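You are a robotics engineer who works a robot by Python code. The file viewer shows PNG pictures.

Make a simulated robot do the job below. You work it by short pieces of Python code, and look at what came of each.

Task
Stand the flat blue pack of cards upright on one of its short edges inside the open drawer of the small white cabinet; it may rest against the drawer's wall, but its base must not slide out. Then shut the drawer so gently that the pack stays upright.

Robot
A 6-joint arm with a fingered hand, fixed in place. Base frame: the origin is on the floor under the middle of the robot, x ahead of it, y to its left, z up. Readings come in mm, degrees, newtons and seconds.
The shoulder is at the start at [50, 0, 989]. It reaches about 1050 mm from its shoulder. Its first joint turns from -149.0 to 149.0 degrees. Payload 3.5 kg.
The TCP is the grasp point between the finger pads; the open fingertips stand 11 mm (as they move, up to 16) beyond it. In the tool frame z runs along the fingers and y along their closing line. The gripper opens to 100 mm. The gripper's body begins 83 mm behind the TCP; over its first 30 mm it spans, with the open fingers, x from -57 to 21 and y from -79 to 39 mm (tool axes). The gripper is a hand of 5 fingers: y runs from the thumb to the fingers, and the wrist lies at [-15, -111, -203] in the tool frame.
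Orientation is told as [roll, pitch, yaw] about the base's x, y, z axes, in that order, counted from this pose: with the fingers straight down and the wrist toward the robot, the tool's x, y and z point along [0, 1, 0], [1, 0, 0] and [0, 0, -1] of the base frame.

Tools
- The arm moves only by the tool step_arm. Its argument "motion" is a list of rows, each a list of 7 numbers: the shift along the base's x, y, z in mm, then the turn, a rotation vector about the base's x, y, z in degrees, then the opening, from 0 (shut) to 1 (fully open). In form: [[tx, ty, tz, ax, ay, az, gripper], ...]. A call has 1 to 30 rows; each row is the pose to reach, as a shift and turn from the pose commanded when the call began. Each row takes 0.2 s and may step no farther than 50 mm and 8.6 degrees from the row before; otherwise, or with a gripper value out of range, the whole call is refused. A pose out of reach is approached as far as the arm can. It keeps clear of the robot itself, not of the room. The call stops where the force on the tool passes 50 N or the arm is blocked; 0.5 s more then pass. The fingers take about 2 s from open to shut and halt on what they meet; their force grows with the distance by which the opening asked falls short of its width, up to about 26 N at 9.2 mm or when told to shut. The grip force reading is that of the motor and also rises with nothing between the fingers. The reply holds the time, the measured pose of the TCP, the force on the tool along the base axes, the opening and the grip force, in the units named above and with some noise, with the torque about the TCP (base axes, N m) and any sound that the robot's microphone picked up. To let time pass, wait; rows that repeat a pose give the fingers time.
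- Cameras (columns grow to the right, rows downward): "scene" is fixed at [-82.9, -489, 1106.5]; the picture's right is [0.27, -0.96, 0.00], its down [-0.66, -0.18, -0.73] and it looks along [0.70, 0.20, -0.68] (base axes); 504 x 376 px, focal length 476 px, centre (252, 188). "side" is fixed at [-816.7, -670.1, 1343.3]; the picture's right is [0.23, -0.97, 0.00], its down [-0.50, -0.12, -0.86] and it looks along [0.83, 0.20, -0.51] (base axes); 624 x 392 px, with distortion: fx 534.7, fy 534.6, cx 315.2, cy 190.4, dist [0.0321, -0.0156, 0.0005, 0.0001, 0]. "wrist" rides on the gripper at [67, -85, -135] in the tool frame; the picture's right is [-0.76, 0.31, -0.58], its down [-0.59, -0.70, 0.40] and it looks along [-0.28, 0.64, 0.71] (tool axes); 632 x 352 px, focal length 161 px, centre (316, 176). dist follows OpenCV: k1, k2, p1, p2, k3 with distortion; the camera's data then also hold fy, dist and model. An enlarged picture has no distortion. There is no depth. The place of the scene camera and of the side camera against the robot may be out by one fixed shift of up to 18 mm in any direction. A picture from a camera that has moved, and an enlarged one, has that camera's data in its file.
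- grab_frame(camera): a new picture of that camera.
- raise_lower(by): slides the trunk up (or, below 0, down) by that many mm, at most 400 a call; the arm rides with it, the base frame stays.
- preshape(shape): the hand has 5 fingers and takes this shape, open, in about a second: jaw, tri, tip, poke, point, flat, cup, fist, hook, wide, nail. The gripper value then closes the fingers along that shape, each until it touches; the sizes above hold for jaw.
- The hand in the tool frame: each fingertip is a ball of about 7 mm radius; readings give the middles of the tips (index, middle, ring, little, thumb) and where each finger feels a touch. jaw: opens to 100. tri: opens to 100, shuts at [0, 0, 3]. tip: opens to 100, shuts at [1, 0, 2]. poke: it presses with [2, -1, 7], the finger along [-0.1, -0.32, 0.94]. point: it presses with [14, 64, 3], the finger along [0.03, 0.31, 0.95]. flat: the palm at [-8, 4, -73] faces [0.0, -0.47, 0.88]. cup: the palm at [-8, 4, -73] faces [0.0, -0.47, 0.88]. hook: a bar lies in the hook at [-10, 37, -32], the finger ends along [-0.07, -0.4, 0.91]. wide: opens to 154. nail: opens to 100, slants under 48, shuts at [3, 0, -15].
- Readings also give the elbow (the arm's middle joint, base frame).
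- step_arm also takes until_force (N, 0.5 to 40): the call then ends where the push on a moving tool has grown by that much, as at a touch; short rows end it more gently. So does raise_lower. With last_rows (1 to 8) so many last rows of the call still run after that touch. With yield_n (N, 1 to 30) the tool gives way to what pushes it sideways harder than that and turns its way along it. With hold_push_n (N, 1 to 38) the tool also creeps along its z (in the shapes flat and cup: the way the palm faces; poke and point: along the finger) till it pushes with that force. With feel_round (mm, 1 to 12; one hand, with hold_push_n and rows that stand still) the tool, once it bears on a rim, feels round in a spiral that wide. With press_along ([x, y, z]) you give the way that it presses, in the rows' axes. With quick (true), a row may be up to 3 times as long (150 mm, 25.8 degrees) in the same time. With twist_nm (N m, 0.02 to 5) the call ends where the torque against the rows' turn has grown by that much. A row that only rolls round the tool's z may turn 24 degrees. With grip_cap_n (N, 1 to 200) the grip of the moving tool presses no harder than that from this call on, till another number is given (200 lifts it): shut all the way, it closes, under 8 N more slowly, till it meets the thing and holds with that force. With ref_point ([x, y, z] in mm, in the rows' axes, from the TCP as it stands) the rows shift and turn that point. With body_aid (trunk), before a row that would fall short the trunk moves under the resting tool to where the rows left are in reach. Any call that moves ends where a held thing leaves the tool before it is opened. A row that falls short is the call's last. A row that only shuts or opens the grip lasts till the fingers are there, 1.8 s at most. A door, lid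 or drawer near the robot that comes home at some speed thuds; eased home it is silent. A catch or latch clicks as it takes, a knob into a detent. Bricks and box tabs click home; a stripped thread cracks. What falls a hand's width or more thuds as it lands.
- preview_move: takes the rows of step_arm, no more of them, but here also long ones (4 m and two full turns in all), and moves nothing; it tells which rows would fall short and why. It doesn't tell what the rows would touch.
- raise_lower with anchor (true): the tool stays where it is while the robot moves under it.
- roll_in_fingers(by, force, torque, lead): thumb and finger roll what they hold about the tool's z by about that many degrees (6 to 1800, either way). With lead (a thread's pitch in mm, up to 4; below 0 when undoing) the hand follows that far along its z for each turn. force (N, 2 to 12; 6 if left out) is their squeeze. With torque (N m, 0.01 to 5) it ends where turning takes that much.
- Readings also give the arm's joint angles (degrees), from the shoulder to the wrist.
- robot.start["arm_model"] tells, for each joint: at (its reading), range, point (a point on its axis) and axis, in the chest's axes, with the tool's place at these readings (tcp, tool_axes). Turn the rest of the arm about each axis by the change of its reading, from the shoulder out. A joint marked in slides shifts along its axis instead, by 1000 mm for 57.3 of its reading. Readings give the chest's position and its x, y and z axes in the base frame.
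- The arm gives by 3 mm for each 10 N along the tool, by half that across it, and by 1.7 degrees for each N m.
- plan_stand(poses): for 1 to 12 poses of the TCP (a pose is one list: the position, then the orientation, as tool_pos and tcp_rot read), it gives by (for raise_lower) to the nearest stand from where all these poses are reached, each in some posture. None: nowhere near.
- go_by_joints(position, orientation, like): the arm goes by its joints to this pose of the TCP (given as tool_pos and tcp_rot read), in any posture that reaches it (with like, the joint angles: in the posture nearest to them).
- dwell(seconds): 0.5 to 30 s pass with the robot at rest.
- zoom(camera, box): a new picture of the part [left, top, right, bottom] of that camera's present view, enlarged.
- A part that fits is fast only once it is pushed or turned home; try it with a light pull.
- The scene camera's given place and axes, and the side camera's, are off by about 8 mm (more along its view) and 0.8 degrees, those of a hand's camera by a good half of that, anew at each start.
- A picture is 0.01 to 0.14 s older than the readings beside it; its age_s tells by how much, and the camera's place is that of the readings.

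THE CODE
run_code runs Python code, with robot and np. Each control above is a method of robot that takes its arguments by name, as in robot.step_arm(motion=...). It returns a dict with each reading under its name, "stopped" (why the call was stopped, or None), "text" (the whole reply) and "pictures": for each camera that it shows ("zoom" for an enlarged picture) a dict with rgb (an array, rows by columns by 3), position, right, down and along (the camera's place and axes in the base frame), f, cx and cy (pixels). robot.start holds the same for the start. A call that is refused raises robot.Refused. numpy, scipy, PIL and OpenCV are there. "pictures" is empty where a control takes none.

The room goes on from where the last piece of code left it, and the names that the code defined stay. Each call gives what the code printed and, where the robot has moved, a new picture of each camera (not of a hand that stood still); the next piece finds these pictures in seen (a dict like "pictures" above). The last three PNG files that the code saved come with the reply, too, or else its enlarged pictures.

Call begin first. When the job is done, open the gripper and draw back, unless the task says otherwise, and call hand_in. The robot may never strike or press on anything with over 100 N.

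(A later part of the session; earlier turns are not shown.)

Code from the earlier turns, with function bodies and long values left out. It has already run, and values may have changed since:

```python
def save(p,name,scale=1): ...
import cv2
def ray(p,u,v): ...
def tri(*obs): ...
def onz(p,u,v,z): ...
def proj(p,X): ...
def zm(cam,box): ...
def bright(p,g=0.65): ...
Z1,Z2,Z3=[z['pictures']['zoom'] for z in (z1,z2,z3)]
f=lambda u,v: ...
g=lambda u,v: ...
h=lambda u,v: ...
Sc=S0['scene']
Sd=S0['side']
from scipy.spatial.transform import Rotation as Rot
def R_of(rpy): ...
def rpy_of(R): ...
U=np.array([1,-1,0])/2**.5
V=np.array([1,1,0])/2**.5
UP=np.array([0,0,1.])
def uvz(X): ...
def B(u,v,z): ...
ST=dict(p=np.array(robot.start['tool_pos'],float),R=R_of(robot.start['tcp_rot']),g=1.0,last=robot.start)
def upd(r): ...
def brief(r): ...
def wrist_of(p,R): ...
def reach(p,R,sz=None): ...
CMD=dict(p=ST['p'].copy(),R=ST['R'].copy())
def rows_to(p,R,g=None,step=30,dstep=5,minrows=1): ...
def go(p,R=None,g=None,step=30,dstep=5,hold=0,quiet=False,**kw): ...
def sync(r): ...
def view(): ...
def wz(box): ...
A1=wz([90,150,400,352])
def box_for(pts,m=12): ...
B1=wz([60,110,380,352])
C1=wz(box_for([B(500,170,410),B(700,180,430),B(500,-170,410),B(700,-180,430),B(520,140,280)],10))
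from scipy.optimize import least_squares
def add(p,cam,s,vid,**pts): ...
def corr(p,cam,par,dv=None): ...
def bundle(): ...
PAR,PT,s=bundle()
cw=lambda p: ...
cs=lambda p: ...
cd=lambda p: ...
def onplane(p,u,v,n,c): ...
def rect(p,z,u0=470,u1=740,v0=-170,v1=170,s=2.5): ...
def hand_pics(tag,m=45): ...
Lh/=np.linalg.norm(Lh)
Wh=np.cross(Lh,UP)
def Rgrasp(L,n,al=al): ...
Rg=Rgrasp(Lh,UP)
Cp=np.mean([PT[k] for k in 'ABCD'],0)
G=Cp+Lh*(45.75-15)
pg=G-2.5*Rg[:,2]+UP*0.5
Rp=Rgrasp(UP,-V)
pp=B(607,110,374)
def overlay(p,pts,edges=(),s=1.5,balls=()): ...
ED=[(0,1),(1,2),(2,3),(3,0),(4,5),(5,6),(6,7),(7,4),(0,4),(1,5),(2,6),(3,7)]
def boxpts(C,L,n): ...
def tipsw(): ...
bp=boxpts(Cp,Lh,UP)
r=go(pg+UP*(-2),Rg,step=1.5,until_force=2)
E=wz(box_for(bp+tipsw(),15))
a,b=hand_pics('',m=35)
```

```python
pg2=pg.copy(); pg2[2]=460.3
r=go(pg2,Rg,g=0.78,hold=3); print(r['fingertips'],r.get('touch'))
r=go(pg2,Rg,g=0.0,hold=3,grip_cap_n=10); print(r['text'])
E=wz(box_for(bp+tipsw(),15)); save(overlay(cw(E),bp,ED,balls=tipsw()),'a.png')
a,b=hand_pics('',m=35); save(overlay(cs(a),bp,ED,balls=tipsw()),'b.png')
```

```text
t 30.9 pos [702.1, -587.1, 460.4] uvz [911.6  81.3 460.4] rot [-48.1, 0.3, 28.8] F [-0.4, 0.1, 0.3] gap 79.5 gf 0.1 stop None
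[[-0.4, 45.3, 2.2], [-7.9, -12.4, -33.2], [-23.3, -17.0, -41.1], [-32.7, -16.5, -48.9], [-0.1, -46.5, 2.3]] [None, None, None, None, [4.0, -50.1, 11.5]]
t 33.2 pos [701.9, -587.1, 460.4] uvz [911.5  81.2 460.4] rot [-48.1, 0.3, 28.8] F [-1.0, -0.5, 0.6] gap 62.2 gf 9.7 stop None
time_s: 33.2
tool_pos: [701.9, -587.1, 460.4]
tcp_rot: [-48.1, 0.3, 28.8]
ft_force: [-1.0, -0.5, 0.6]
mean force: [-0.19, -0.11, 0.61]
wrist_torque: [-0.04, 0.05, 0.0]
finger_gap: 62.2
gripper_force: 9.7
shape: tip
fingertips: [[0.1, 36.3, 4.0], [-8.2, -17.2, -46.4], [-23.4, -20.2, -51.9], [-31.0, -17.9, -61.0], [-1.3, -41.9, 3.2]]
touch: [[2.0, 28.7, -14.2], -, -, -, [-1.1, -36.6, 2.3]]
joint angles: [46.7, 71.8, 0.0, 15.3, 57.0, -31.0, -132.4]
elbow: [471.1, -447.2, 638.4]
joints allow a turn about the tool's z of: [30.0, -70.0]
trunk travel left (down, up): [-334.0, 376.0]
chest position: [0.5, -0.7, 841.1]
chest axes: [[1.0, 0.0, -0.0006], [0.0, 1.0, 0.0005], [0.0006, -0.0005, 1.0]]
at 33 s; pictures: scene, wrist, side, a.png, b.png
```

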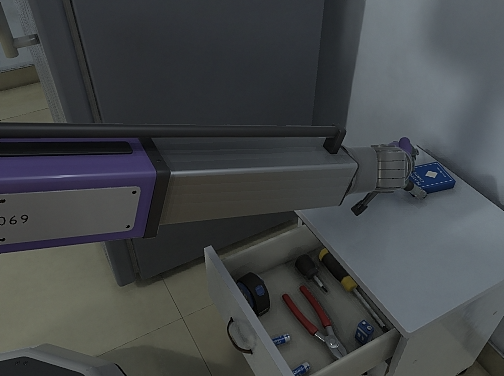

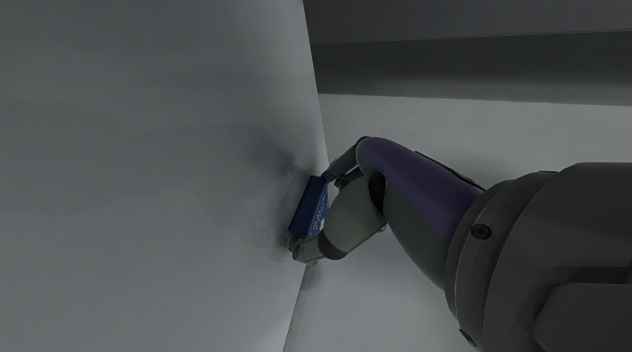

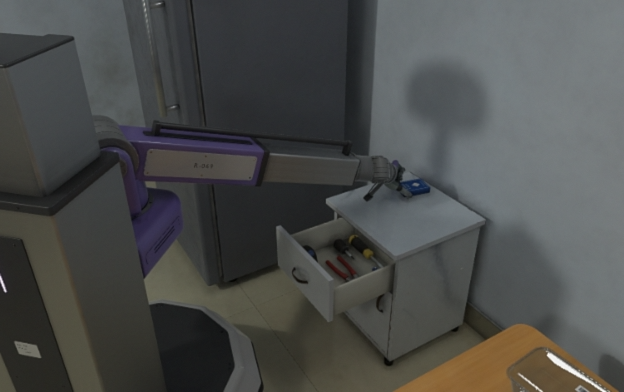

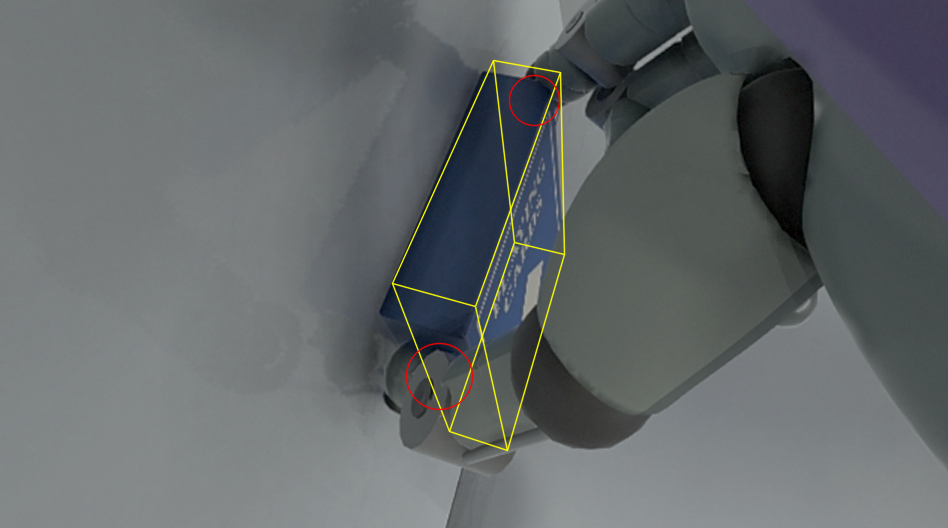

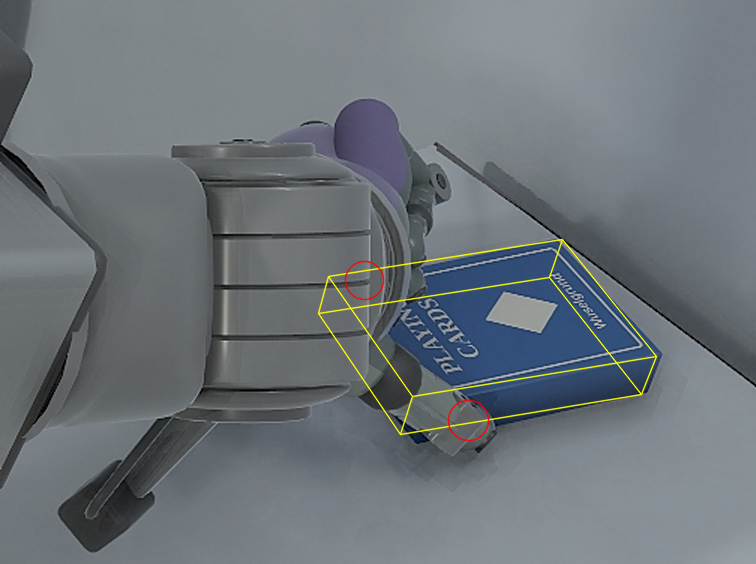

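```python
r=go(pg2+UP*25,Rg,step=4,hold=4); print(r['text'])
bp2=boxpts(Cp+UP*25-Wh*3,Lh,UP)
E=wz(box_for(bp2+tipsw(),15)); save(bright(E),'a.png',1.5)
Ea,Eb=hand_pics('',m=35); save(bright(Ea),'b.png',1.5); save(bright(Eb),'c.png',1.5)
```

```text
t 35.5 pos [701.6, -586.5, 485.3] uvz [910.8  81.4 485.3] rot [-48.1, 0.2, 28.8] F [-0.4, -0.8, -1.0] gap 61.3 gf 10.3 stop None
time_s: 35.5
tool_pos: [701.6, -586.5, 485.3]
tcp_rot: [-48.1, 0.2, 28.8]
ft_force: [-0.4, -0.8, -1.0]
mean force: [-0.13, 0.15, -0.8]
wrist_torque: [-0.03, 0.0, 0.03]
finger_gap: 61.3
gripper_force: 10.3
shape: tip
fingertips: [[0.1, 34.5, 4.1], [-7.8, -15.2, -49.1], [-23.0, -18.3, -55.5], [-32.5, -17.3, -63.2], [0.3, -40.2, 2.8]]
touch: [[1.6, 30.2, -16.3], -, -, -, [-0.2, -34.8, 3.3]]
joint angles: [46.7, 73.6, 0.0, 14.8, 54.6, -32.1, -129.5]
elbow: [471.9, -444.4, 662.1]
joints allow a turn about the tool's z of: [30.0, -80.0]
trunk travel left (down, up): [-334.0, 376.0]
chest position: [0.6, -0.7, 841.1]
chest axes: [[1.0, 0.0, -0.0007], [0.0, 1.0, 0.0006], [0.0007, -0.0006, 1.0]]
at 36 s; pictures: scene, wrist, side, a.png, b.png, c.png
```

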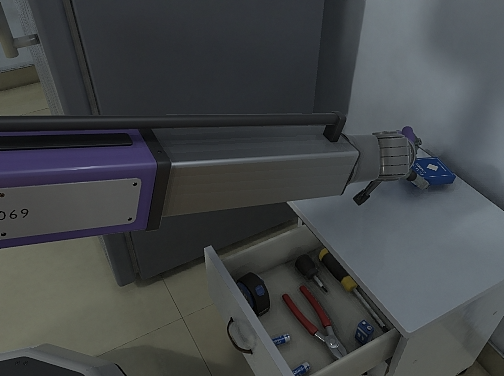

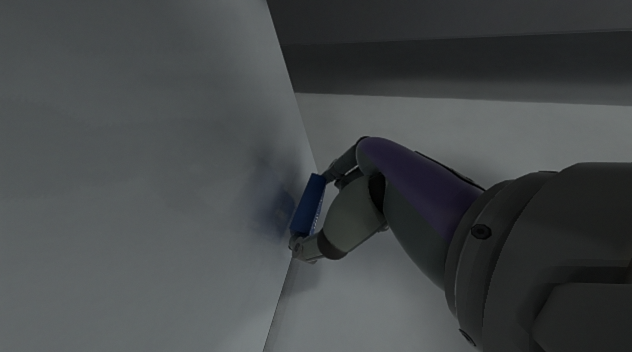

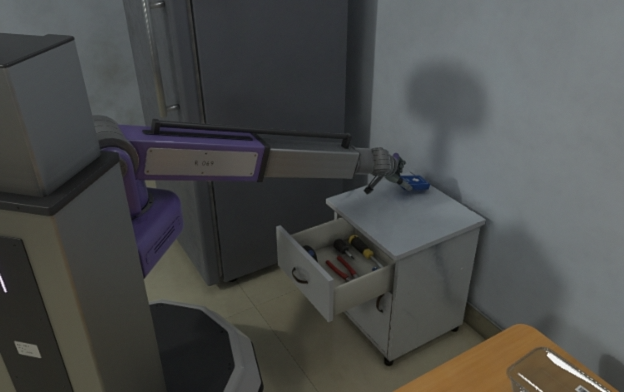

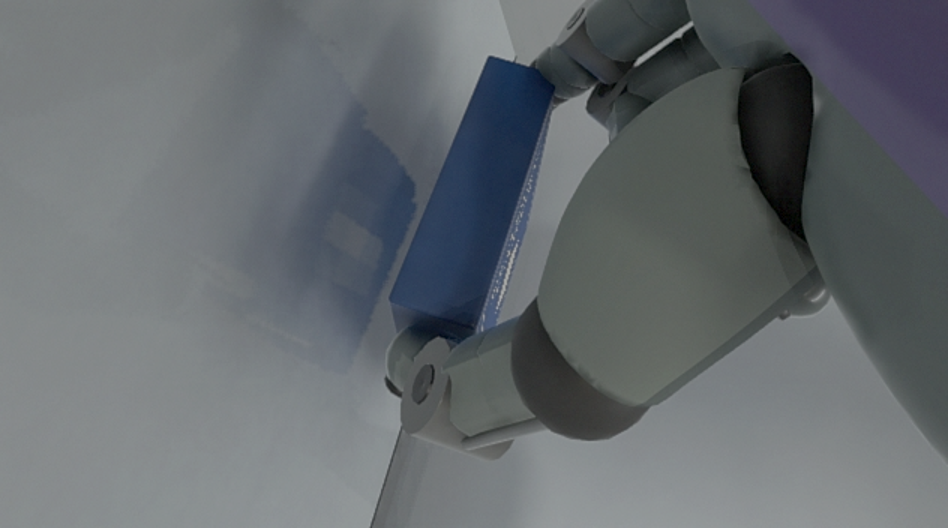

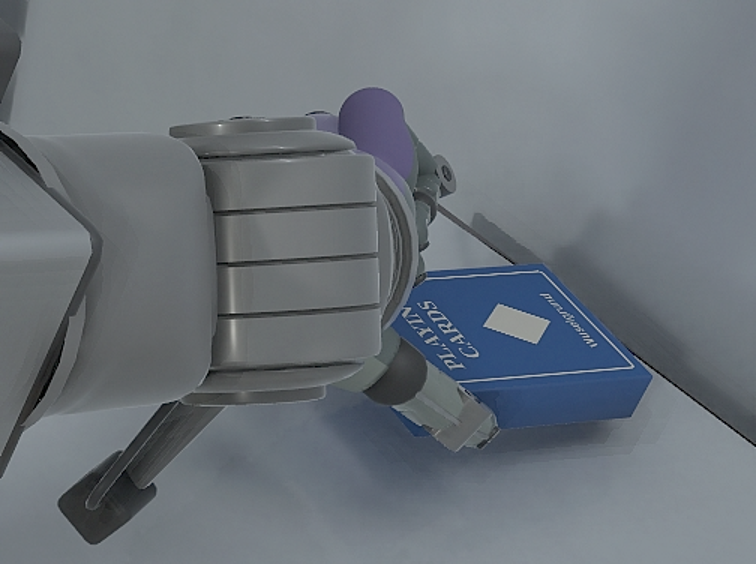

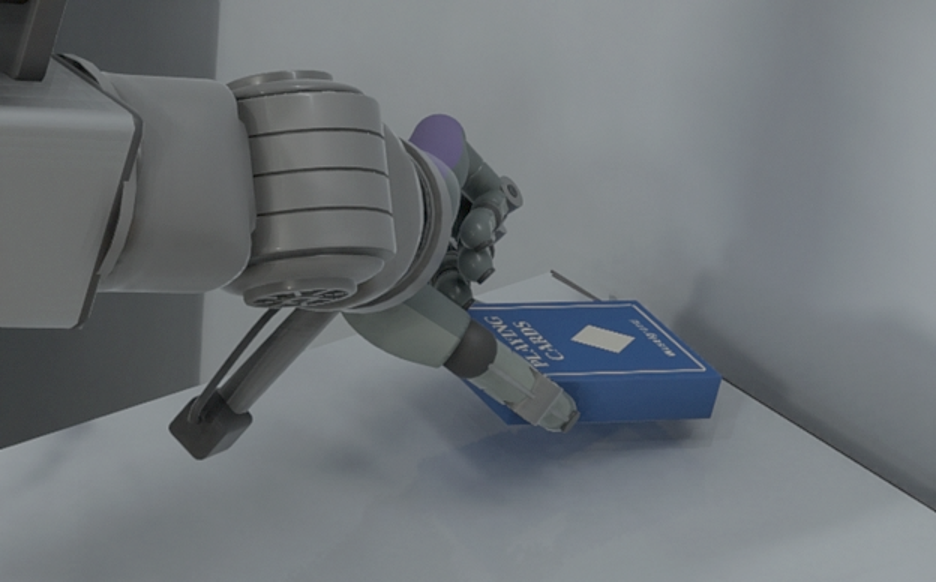

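```python
def slerp(Ra,Rb,t): return Rot.from_rotvec(Rot.from_matrix(Rb@Ra.T).as_rotvec()*t).as_matrix()@Ra
loc=[Rg.T@(x-pg2) for x in bp]
p1=B(820,60,520); p2=B(780,40,555)
for t in np.linspace(0,1,9):
    R=slerp(Rg,Rp,t); p=p1+(p2-p1)*min(1,t*2)
    print(round(t,2),reach(p,R),uvz(wrist_of(p,R)),'pack low',round(min((p+R@x)[2] for x in loc)),'cam',uvz(p+R@np.array([67,-85,-135])))
pm=B(800,50,555)
rows=rows_to(p1,Rg)[-1:]
def rowof(p,R,g=0): return [float(x) for x in list(p-CMD['p'])+list(Rot.from_matrix(R@CMD['R'].T).as_rotvec(degrees=True))+[g]]
print(robot.preview_move(motion=[rowof(p1,Rg),rowof(pm,slerp(Rg,Rp,.25)),rowof(p2,slerp(Rg,Rp,.5)),rowof(p2,slerp(Rg,Rp,.75)),rowof(p2,Rp),rowof(B(607,110,555),Rp),rowof(pp,Rp)])['text'])
```

```text
0.0 {'d': 643, 'pitch': np.float64(-15.7), 'bend': np.float64(34.3)} [653.9  -7.6 667. ] pack low 508 cam [657.   18.6 560.5]
0.12 {'d': 640, 'pitch': np.float64(-14.2), 'bend': np.float64(37.0)} [654.1 -17.6 684.2] pack low 500 cam [648.5  26.  583.8]
0.25 {'d': 638, 'pitch': np.float64(-12.9), 'bend': np.float64(40.0)} [654.4 -30.1 699.2] pack low 493 cam [643.4  30.5 608.5]
0.38 {'d': 636, 'pitch': np.float64(-11.8), 'bend': np.float64(43.3)} [654.3 -44.8 711.4] pack low 487 cam [641.3  31.4 633.6]
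0.5 {'d': 636, 'pitch': np.float64(-10.9), 'bend': np.float64(46.6)} [653.1 -60.9 720.7] pack low 485 cam [641.7  28.5 658.3]
0.62 {'d': 645, 'pitch': np.float64(-11.0), 'bend': np.float64(48.9)} [660.3 -72.9 718.4] pack low 477 cam [654.   26.7 672.8]
0.75 {'d': 653, 'pitch': np.float64(-11.3), 'bend': np.float64(50.9)} [665.6 -85.  713.2] pack low 473 cam [667.5  20.9 685.1]
0.88 {'d': 660, 'pitch': np.float64(-11.9), 'bend': np.float64(52.7)} [668.5 -96.6 705.5] pack low 473 cam [681.5  11.7 694.4]
1.0 {'d': 665, 'pitch': np.float64(-12.6), 'bend': np.float64(54.1)} [ 669.  -107.   695.8] pack low 477 cam [695.   -0.5 700.2]
every row is in reach
fingertips at the last pose, as now bent (base frame): [[534.0, -375.0, 371.0], [469.0, -369.0, 406.0], [456.0, -377.0, 400.0], [449.0, -387.0, 400.0], [480.0, -323.0, 372.0]]
at 36 s; pictures: scene, wrist, side
```

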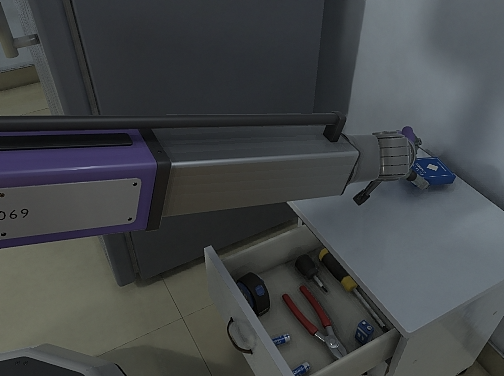

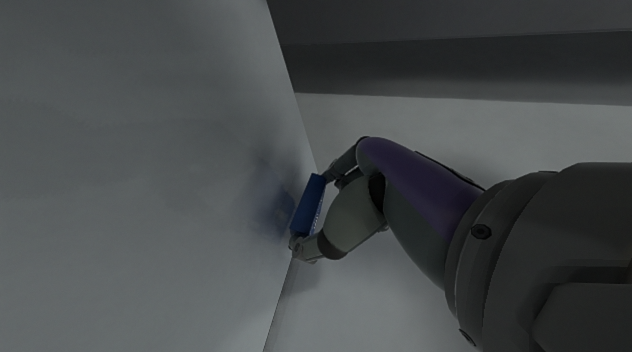

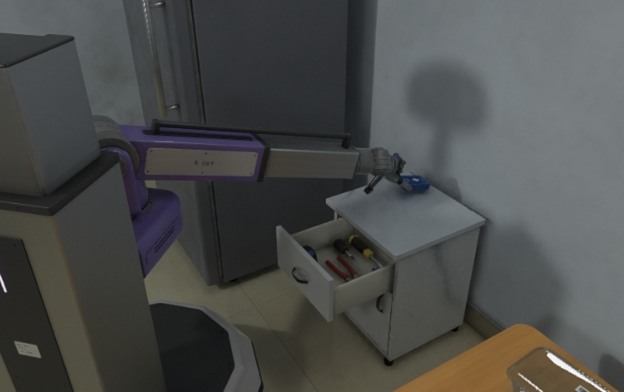

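```python
for p,R in [(p1,Rg),(pm,slerp(Rg,Rp,.25)),(p2+UP*5,slerp(Rg,Rp,.6)),(p2+UP*5,Rp)]:
    r=go(p,R,step=12,dstep=3); print(r.get('touch'))
    if r['stopped']: break
r=go(CMD['p'],hold=3); print(r['text'])
def pack_pics(c,m=30):
    out=[]
    for cam,cc in (('scene',cs(Sc)),('side',cd(Sd))):
        uv=proj(cc,c); k=m*(1.5 if cam=='scene' else 1)
        Wd,Ht=(504,376) if cam=='scene' else (624,392)
        out.append(zm(cam,[int(max(0,uv[0]-k*1.3)),int(max(0,uv[1]-k)),int(min(Wd,uv[0]+k*1.3)),int(min(Ht,uv[1]+k))]))
    return out
bp2=[ST['p']+ST['R']@x for x in loc]
F0=wz(box_for(bp2+tipsw(),15)); save(bright(F0),'a.png',1.5)
Fa,Fb=pack_pics(np.mean(bp2,0)); save(bright(Fa),'b.png',1.5); save(bright(Fb),'c.png',1.5)
```

```text
t 37.7 pos [622.1, -537.6, 520.9] uvz [820.   59.8 520.9] rot [-48.1, 0.2, 28.9] F [0.1, -0.1, -1.2] gap 59.8 gf 10.0 stop None
[[0.8, 31.9, 3.3], None, None, None, [-0.5, -33.8, 3.2]]
t 40.0 pos [602.0, -531.7, 556.3] uvz [801.6  49.7 556.3] rot [-27.2, -11.5, 12.3] F [-0.4, 0.7, -1.3] gap 60.8 gf 10.2 stop None
[[-0.6, 31.6, 3.6], None, None, None, [0.2, -35.0, 2.9]]
t 43.1 pos [581.0, -523.6, 560.6] uvz [781.1  40.6 560.6] rot [6.6, -14.7, -16.3] F [0.3, -0.4, -1.2] gap 60.6 gf 10.0 stop None
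[[0.3, 31.2, 2.4], None, None, None, [0.1, -34.7, 2.9]]
t 46.4 pos [579.6, -523.9, 561.2] uvz [780.3  39.4 561.2] rot [41.7, 0.0, -45.0] F [0.0, -0.3, -1.9] gap 60.6 gf 9.9 stop None
[[-0.9, 32.1, 3.3], None, None, None, [-1.5, -35.2, 3.3]]
t 47.3 pos [579.8, -523.6, 560.9] uvz [780.2  39.7 560.9] rot [41.8, 0.0, -45.0] F [-0.5, -0.3, -1.3] gap 60.6 gf 10.1 stop None
time_s: 47.3
tool_pos: [579.8, -523.6, 560.9]
tcp_rot: [41.8, 0.0, -45.0]
ft_force: [-0.5, -0.3, -1.3]
mean force: [-0.18, 0.01, -0.96]
wrist_torque: [0.0, 0.01, 0.0]
finger_gap: 60.6
gripper_force: 10.1
shape: tip
fingertips: [[0.3, 35.8, 3.5], [-7.8, -15.2, -49.1], [-23.0, -18.3, -55.5], [-32.5, -17.3, -63.2], [-1.0, -38.9, 3.0]]
touch: [[-0.3, 32.0, 3.4], -, -, -, [-1.2, -34.8, 3.6]]
joint angles: [57.7, 77.9, 0.0, 10.6, 53.4, -54.3, -21.7]
elbow: [343.5, -468.0, 724.5]
joints allow a turn about the tool's z of: [130.0, -60.0]
trunk travel left (down, up): [-334.0, 376.0]
chest position: [0.3, -0.8, 841.1]
chest axes: [[1.0, 0.0, -0.0004], [0.0, 1.0, 0.0007], [0.0004, -0.0007, 1.0]]
at 47 s; pictures: scene, wrist, side, a.png, b.png, c.png
```

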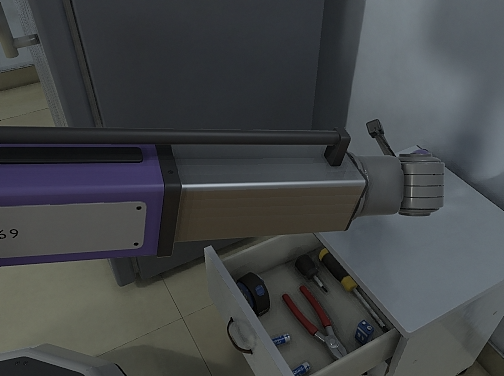

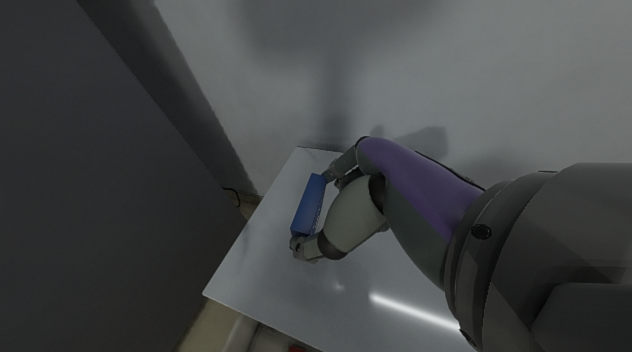

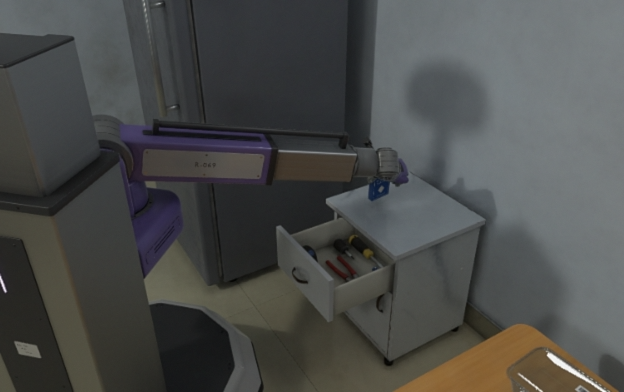

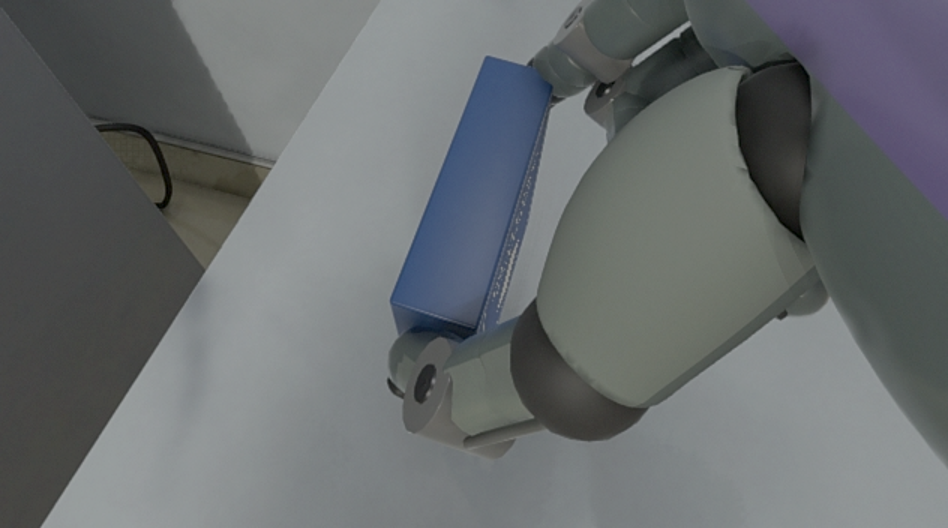

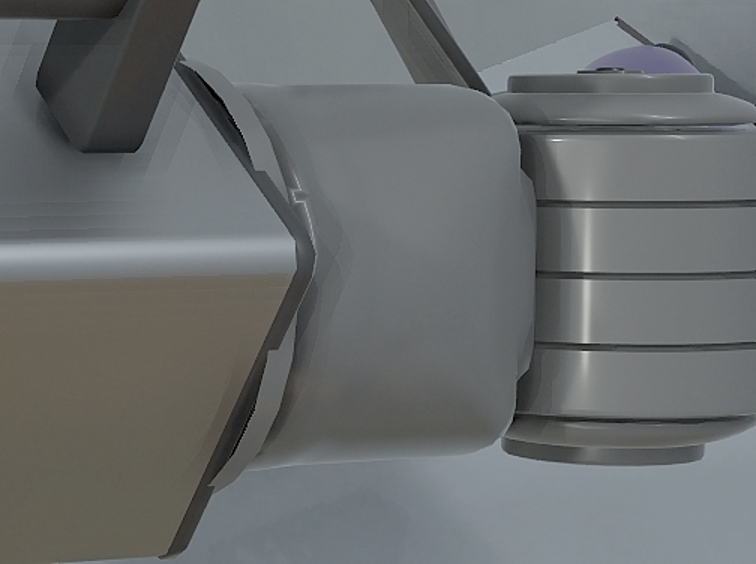

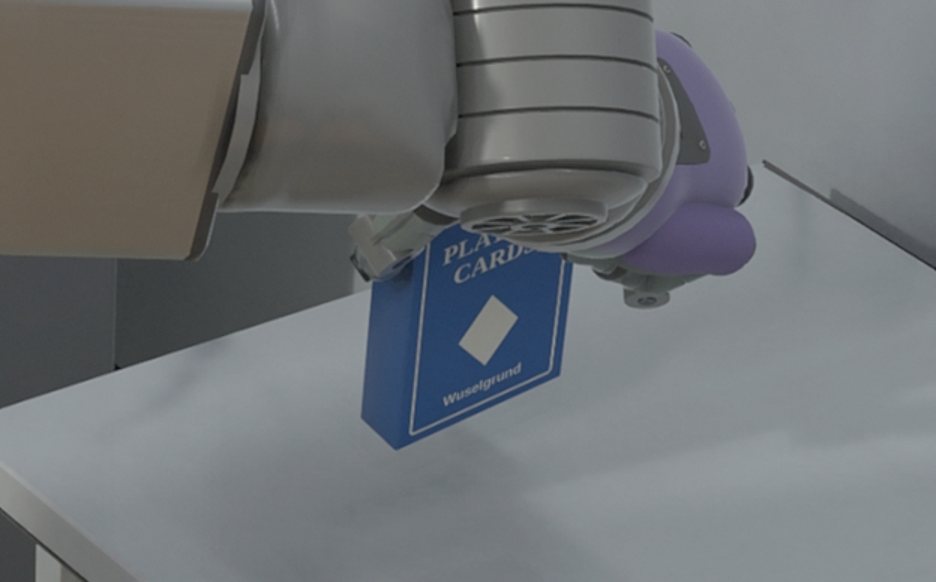

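```python
Mp=np.column_stack([Lh,Wh,UP*1.0]); print(np.linalg.det(Mp))
Mp=np.column_stack([Lh,-Wh,UP])   # right-handed pack frame: L, -W, n
MOD={k:Mp.T@(PT[k]-Cp) for k in('dA','dC','dP','dT')}
for k,(a,b) in dict(A=(1,1),B=(-1,1),C=(-1,-1),D=(1,-1)).items():
    MOD[k]=np.array([a*45.75,-b*32.5,9]); MOD[k+'2']=np.array([a*45.75,-b*32.5,-9])
print(MOD)
def fitpack(obs,c0,M0):
    def res(x):
        M=Rot.from_rotvec(x[3:],degrees=True).as_matrix()@M0
        return np.concatenate([(proj(p,c0+x[:3]+M@MOD[k])-np.array(uv)/s) for p,s,d in obs for k,uv in d.items()])
    s=least_squares(res,np.zeros(6)); M=Rot.from_rotvec(s.x[3:],degrees=True).as_matrix()@M0; c=c0+s.x[:3]
    L=M[:,0]; print('centre',uvz(c),'lean u,v deg',np.degrees(np.arcsin([L@U,L@V])),'yaw off',np.degrees(np.arcsin(M[:,2]@U)).round(1),'rms',np.sqrt(np.mean(s.fun**2)).round(2))
    return c,M
Mup=np.column_stack([UP,-U,-V]); print(np.linalg.det(Mup))
c,M=fitpack([(cw(F0),1.5,dict(A2=(487,56),D2=(390,301),D=(474,327))),(cd(Fb),1.5,dict(C=(397,450),C2=(361,416),B=(561,375),dP=(492,295),dA=(517,317),dT=(484,366),dC=(459,343)))],np.mean(bp2,0),Mup)
c_,M_=fitpack([(cd(Fb),1.5,dict(C=(397,450),C2=(361,416),B=(561,375),dP=(492,295),dA=(517,317),dT=(484,366),dC=(459,343)))],np.mean(bp2,0),Mup)
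def corners(c,M): return [c+M@MOD[k] for k in('A','B','C','D','A2','B2','C2','D2')]
save(overlay(cw(F0),corners(c,M),ED),'a.png');save(overlay(cd(Fb),corners(c,M),ED),'b.png')
cl=ST['R'].T@(c-ST['p']); Ml=ST['R'].T@M; print(cl)
```

```text
-1.0000000000000002
{'dA': array([-11.27, -12.  ,   9.17]), 'dC': array([-10.81,  12.06,   9.42]), 'dP': array([ 3.48, -0.38,  9.01]), 'dT': array([-25.48,   0.1 ,   9.16]), 'A': array([ 45.75, -32.5 ,   9.  ]), 'A2': array([ 45.75, -32.5 ,  -9.  ]), 'B': array([-45.75, -32.5 ,   9.  ]), 'B2': array([-45.75, -32.5 ,  -9.  ]), 'C': array([-45.75,  32.5 ,   9.  ]), 'C2': array([-45.75,  32.5 ,  -9.  ]), 'D': array([45.75, 32.5 ,  9.  ]), 'D2': array([45.75, 32.5 , -9.  ])}
0.9999999999999999
centre [785.2  49.5 526.2] lean u,v deg [-7.33 -8.29] yaw off 0.7 rms 1.24
centre [783.3  45.4 528.9] lean u,v deg [-5.62 -9.47] yaw off 1.2 rms 0.57
[-15.88   4.97  32.36]
at 47 s; pictures: a.png, b.png
```

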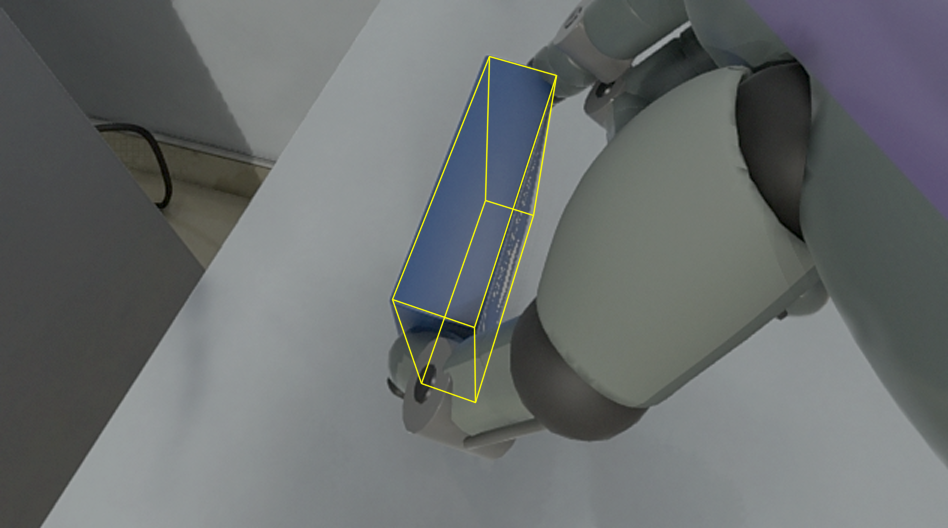

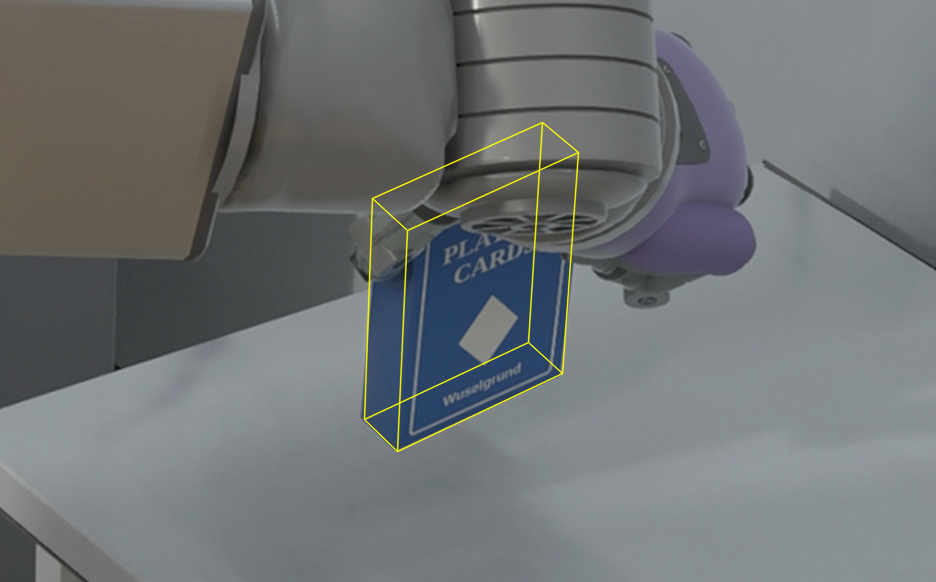

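```python
Mavg=slerp(M,M_,0.35); Ml=ST['R'].T@Mavg
Rp2=Mup@Ml.T; print(rpy_of(Rp2))
r=go(B(780,60,555),Rp2,step=8,dstep=2,hold=3); print(r.get('touch'),r['fingertips'])
c=ST['p']+ST['R']@cl; M=ST['R']@Ml
F0=wz(box_for(corners(c,M)+tipsw(),15)); save(overlay(cw(F0),corners(c,M),ED),'a.png')
Fa,Fb=pack_pics(c,m=24); save(bright(Fb),'b.png',1.5); save(overlay(cd(Fb),corners(c,M),ED),'c.png')
```

```text
[ 33.04   6.74 -45.87]
t 49.2 pos [594.2, -510.6, 556.2] uvz [781.2  59.1 556.2] rot [33.2, 6.8, -45.9] F [-0.2, 0.7, -0.8] gap 60.3 gf 9.8 stop None
[[0.4, 31.4, 3.1], None, None, None, [-0.5, -34.9, 2.6]] [[0.3, 35.8, 3.5], [-7.8, -15.2, -49.1], [-23.0, -18.3, -55.5], [-32.5, -17.3, -63.2], [0.4, -40.3, 2.7]]
at 49 s; pictures: scene, wrist, side, a.png, b.png, c.png
```

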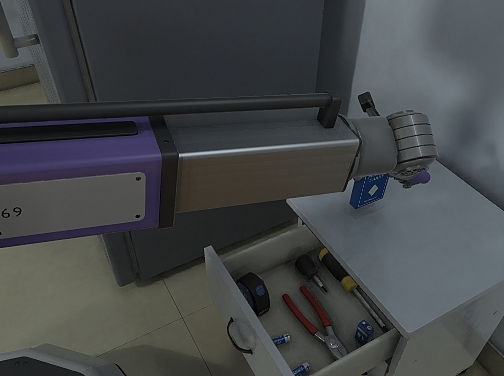

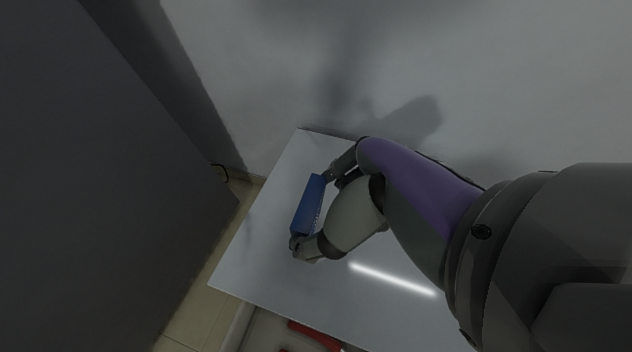

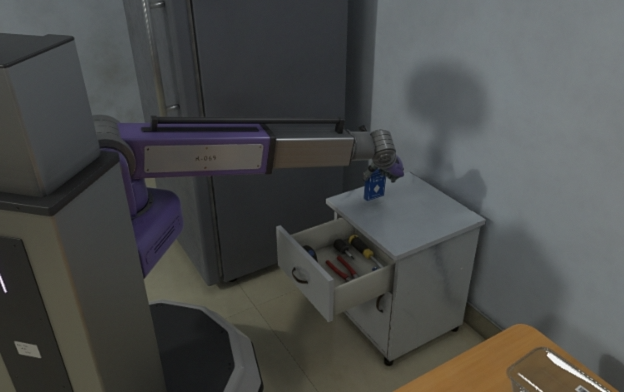

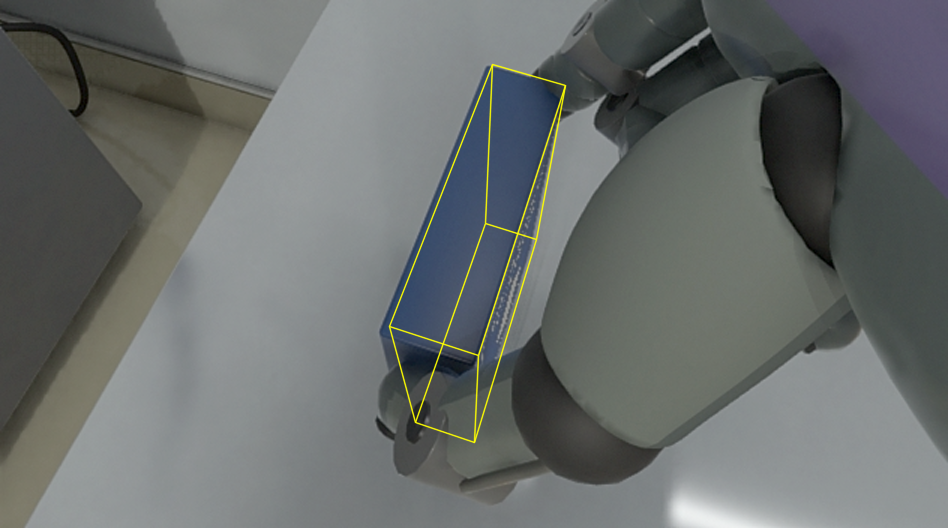

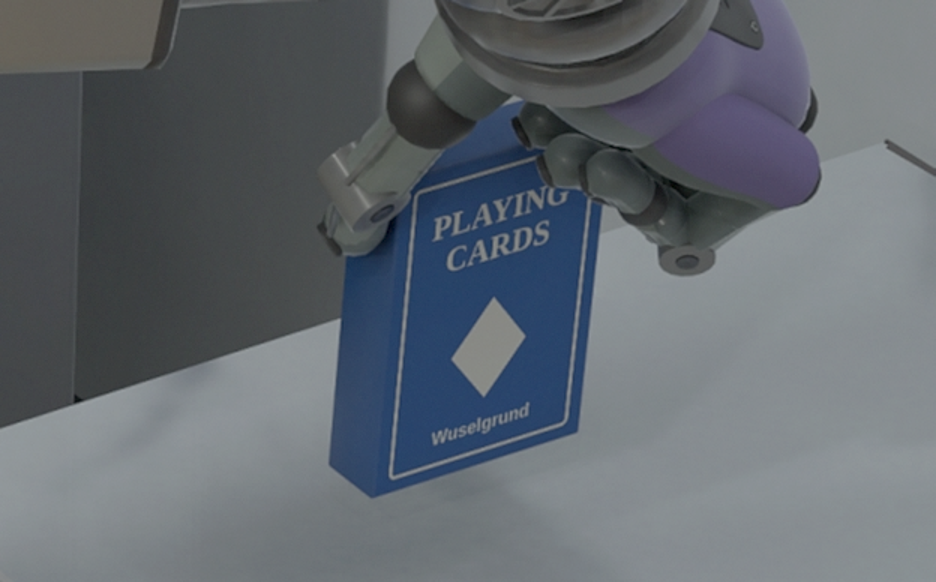

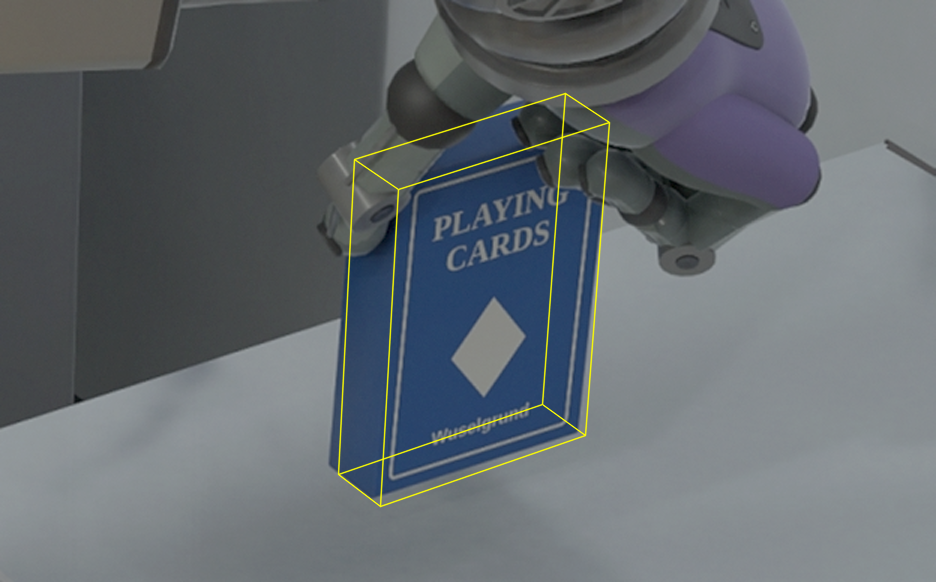

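```python
Fa=zm('scene',[335,160,405,215]); save(bright(Fa),'a.png',1.5); save(bright(F0),'b.png',1.5)
```

```text
at 49 s; pictures: a.png, b.png
```

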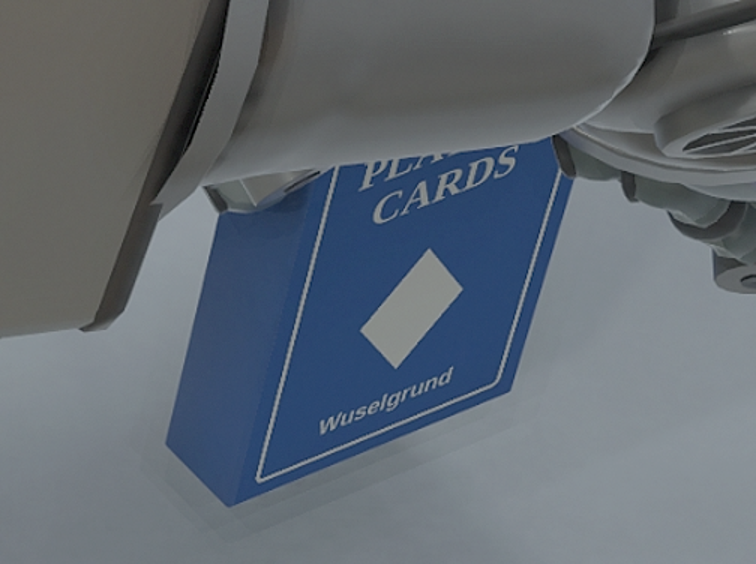

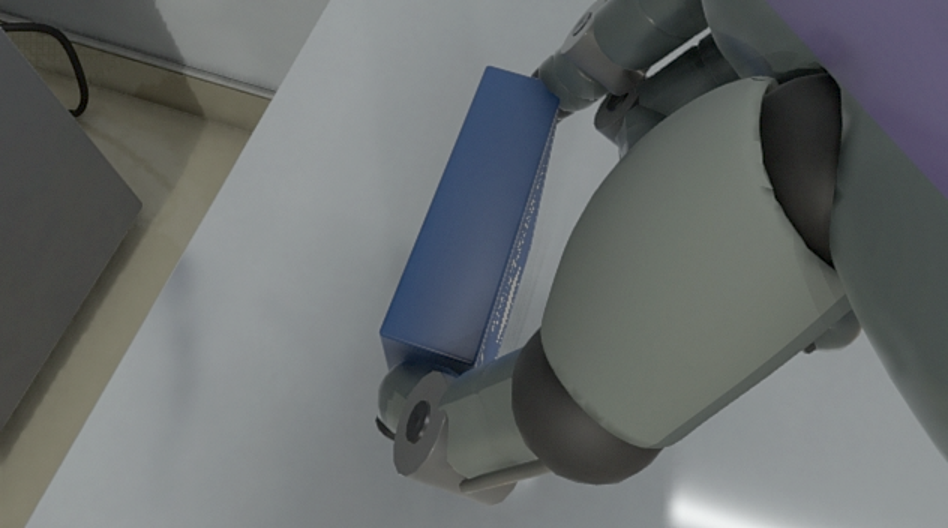

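```python
ow=(cw(F0),1.5,dict(A2=(487,66),D2=(380,333),D=(473,363)))
od=(cd(Fb),1.5,dict(C=(372,497),C2=(329,465),B=(578,432),dP=(494,296),dA=(526,337),dT=(484,397),dC=(451,359)))
os_=(cs(Fa),1.5,dict(C=(229,507),C2=(165,443),B=(511,390),dP=(429,247),dA=(464,290),dT=(396,370),dC=(359,330)))
fitpack([od,os_],c,M); fitpack([os_],c,M); fitpack([od],c,M)
c,M=fitpack([ow,od,os_],c,M)
cl=ST['R'].T@(c-ST['p']); Ml=ST['R'].T@M; print(cl, uvz(c)-uvz(ST['p']))
Rp3=Mup@Ml.T; print(rpy_of(Rp3))
ct=B(608,110,297+45.75); pt=ct-Rp3@cl; print(uvz(pt),reach(pt,Rp3),reach(pt+UP*190,Rp3))
for n,x in dict(idx_tip_back=[0,52,4],idx_pip=[5,56,-35],knuckle=[21,42,-83],little_pip=[-52,40,-35],thumb_back=[0,-56,3],thumb_low=[-7,-47,10],thumb_j=[-12,-66,-18],body=[-57,-79,-100],wrist=[-15,-111,-203]).items(): print(n,uvz(pt+Rp3@np.array(x)))
```

```text
centre [779.9  61.7 523.7] lean u,v deg [ 1.47 -1.19] yaw off -0.1 rms 0.66
centre [776.7  58.7 527.6] lean u,v deg [ 1.38 -1.36] yaw off -0.0 rms 0.6
centre [776.8  58.  526.4] lean u,v deg [ 1.56 -1.22] yaw off 0.1 rms 0.38
centre [779.8  62.9 523. ] lean u,v deg [0.46 0.19] yaw off -0.6 rms 1.81
[-14.99   2.49  29.78] [ -1.4   3.8 -33.2]
[ 33.4    6.34 -45.28]
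[609.2 106.1 375.9] {'d': 564, 'pitch': np.float64(-31.2), 'bend': np.float64(38.5)} {'d': 493, 'pitch': np.float64(-12.0), 'bend': np.float64(52.1)}
idx_tip_back [660.5 108.1 366.9]
idx_pip [668.3  90.7 401.5]
knuckle [659.7  77.7 451.7]
little_pip [648.7  43.2 372.1]
thumb_back [553.2 108.  379.6]
thumb_low [561.1 106.  369. ]
thumb_j [544.4  86.5 391.6]
body [535.9   3.8 436.4]
wrist [516.  -17.7 548.4]
at 49 s; pictures: none, as the robot has not moved
```

```python
Mf=Rot.from_rotvec(V*0.5+U*0.7,degrees=True).as_matrix()@M; print(np.degrees(np.arcsin([Mf[:,0]@U,Mf[:,0]@V])))
Ml=ST['R'].T@Mf; Rp3=Mup@Ml.T
ct=B(605,111,297+45.75); pt=ct-Rp3@cl
r=go(pt+UP*175,Rp3,step=15,dstep=2)
r=go(pt+UP*95,Rp3,step=8,hold=2,until_force=3); print(r.get('touch'))
def look3(m=36,wm=40):
    c=ST['p']+ST['R']@cl; M=ST['R']@Ml
    w=wz(box_for(corners(c,M)+tipsw()+corners(ct,Mup),wm)); a,b=pack_pics(c-UP*20,m=m)
    save(overlay(cw(w),corners(ct,Mup),ED[4:8] if 0 else [(1,2),(2,6),(6,5),(5,1)]),'a.png');save(bright(a),'b.png',1.5);save(bright(b),'c.png',1.5)
    return w,a,b
w,a,b=look3()
```

```text
[ 0.96 -0.51]
t 52.3 pos [506.2, -352.8, 551.7] uvz [607.4 108.5 551.7] rot [32.8, 6.0, -45.2] F [-0.1, 0.6, -0.9] gap 60.3 gf 9.4 stop None
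t 56.0 pos [505.4, -353.3, 472.5] uvz [607.2 107.6 472.5] rot [32.9, 6.1, -45.1] F [0.2, -0.1, -2.0] gap 60.4 gf 10.5 stop None
[[0.3, 31.6, 3.3], None, None, None, [-0.3, -35.3, 2.9]]
at 56 s; pictures: scene, wrist, side, a.png, b.png, c.png
```

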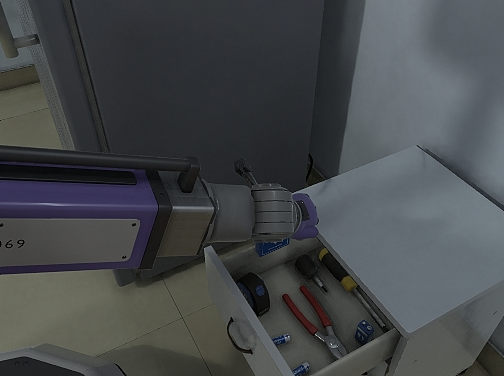

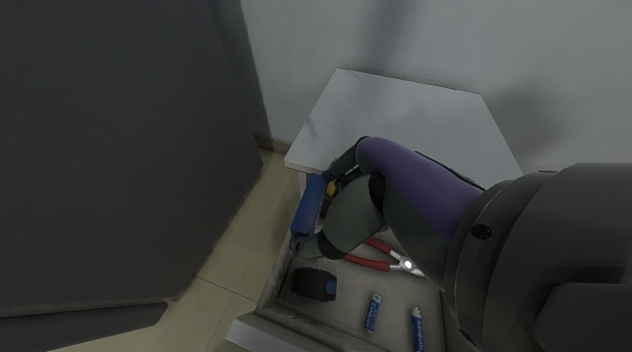

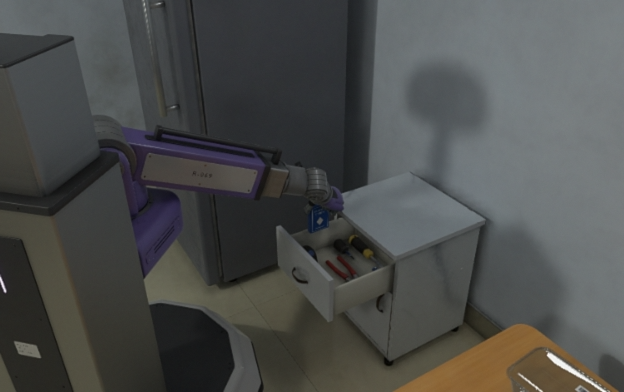

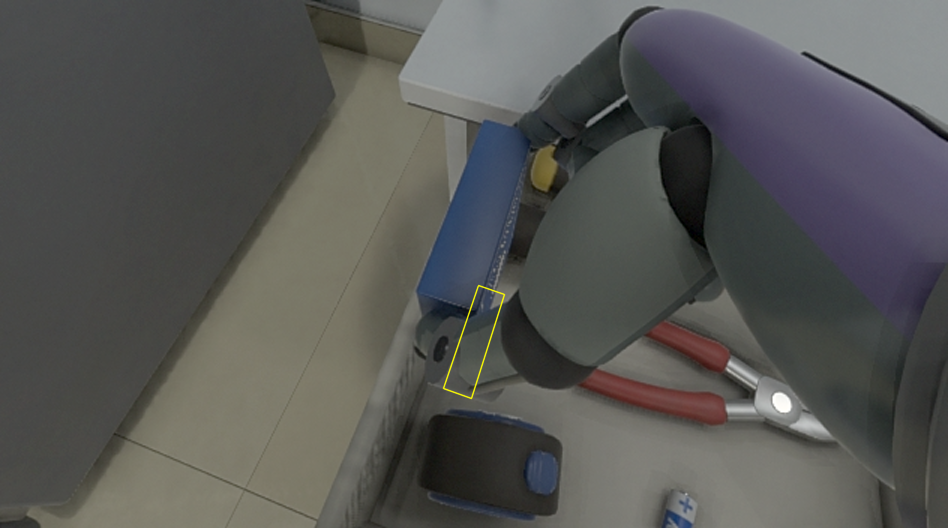

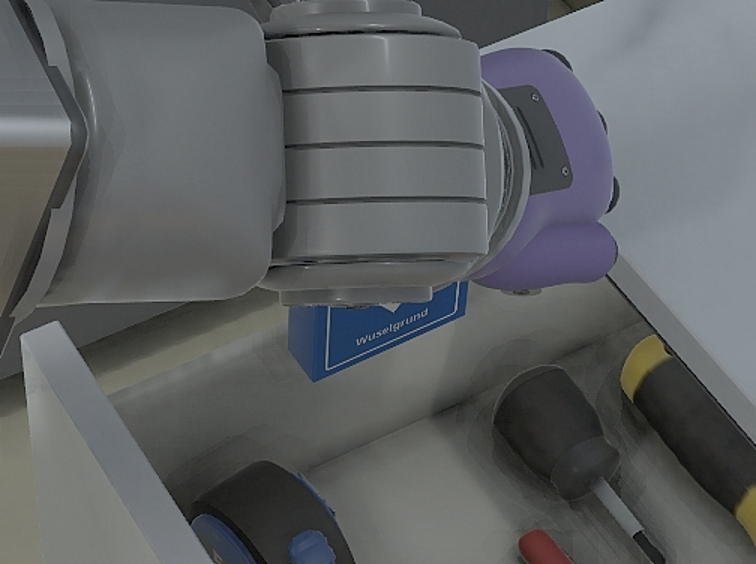

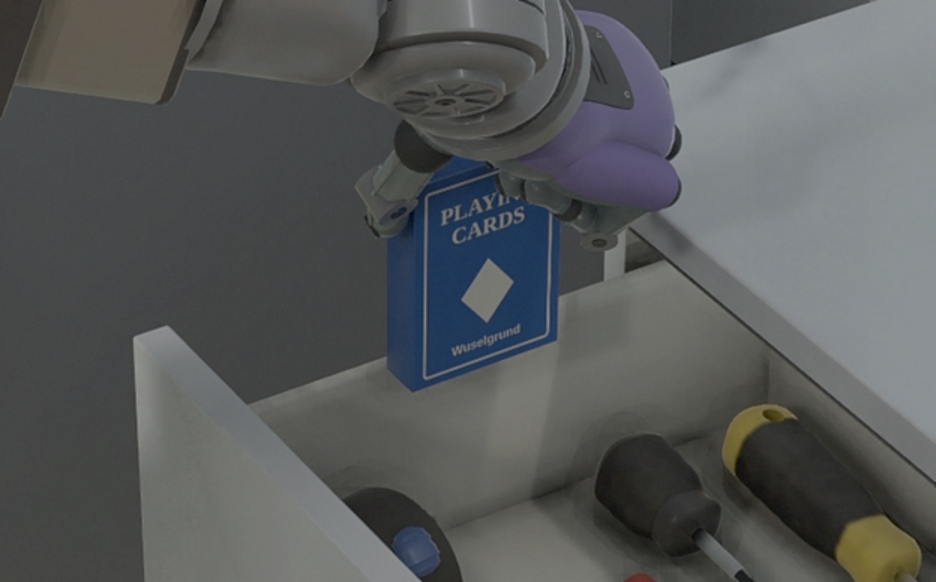

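```python
r=go(pt+UP*50,Rp3,step=4,hold=1,until_force=2); print(r.get('touch'))
if not r['stopped']:
    r=go(pt+UP*12,Rp3,step=3,hold=3,until_force=2); print(r['text'])
w,a,b=look3()
```

```text
t 58.9 pos [503.0, -352.9, 425.7] uvz [605.2 106.1 425.7] rot [32.8, 6.1, -45.1] F [0.8, -0.2, -0.8] gap 60.4 gf 10.6 stop None
[[-0.4, 31.6, 3.6], None, None, None, [-0.2, -35.1, 3.0]]
t 62.3 pos [506.1, -351.8, 388.5] uvz [606.6 109.1 388.5] rot [32.8, 6.1, -45.1] F [0.1, 0.8, -1.0] gap 60.3 gf 10.6 stop None
time_s: 62.3
tool_pos: [506.1, -351.8, 388.5]
tcp_rot: [32.8, 6.1, -45.1]
ft_force: [0.1, 0.8, -1.0]
mean force: [-0.08, -0.25, -1.16]
wrist_torque: [0.01, 0.03, -0.03]
finger_gap: 60.3
gripper_force: 10.6
shape: tip
fingertips: [[0.3, 35.8, 3.5], [-7.8, -15.2, -49.1], [-23.0, -18.3, -55.5], [-32.5, -17.3, -63.2], [-0.3, -40.3, 2.9]]
touch: [[0.1, 31.7, 2.8], -, -, -, [-0.4, -34.8, 3.1]]
joint angles: [51.0, 59.8, 0.0, 4.3, 51.2, -38.4, -28.4]
elbow: [300.0, -306.1, 611.3]
joints allow a turn about the tool's z of: [180.0, -160.0]
trunk travel left (down, up): [-334.0, 376.0]
chest position: [0.2, -0.4, 841.1]
chest axes: [[1.0, 0.0, -0.0002], [0.0, 1.0, 0.0003], [0.0002, -0.0003, 1.0]]
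at 62 s; pictures: scene, wrist, side, a.png, b.png, c.png
```

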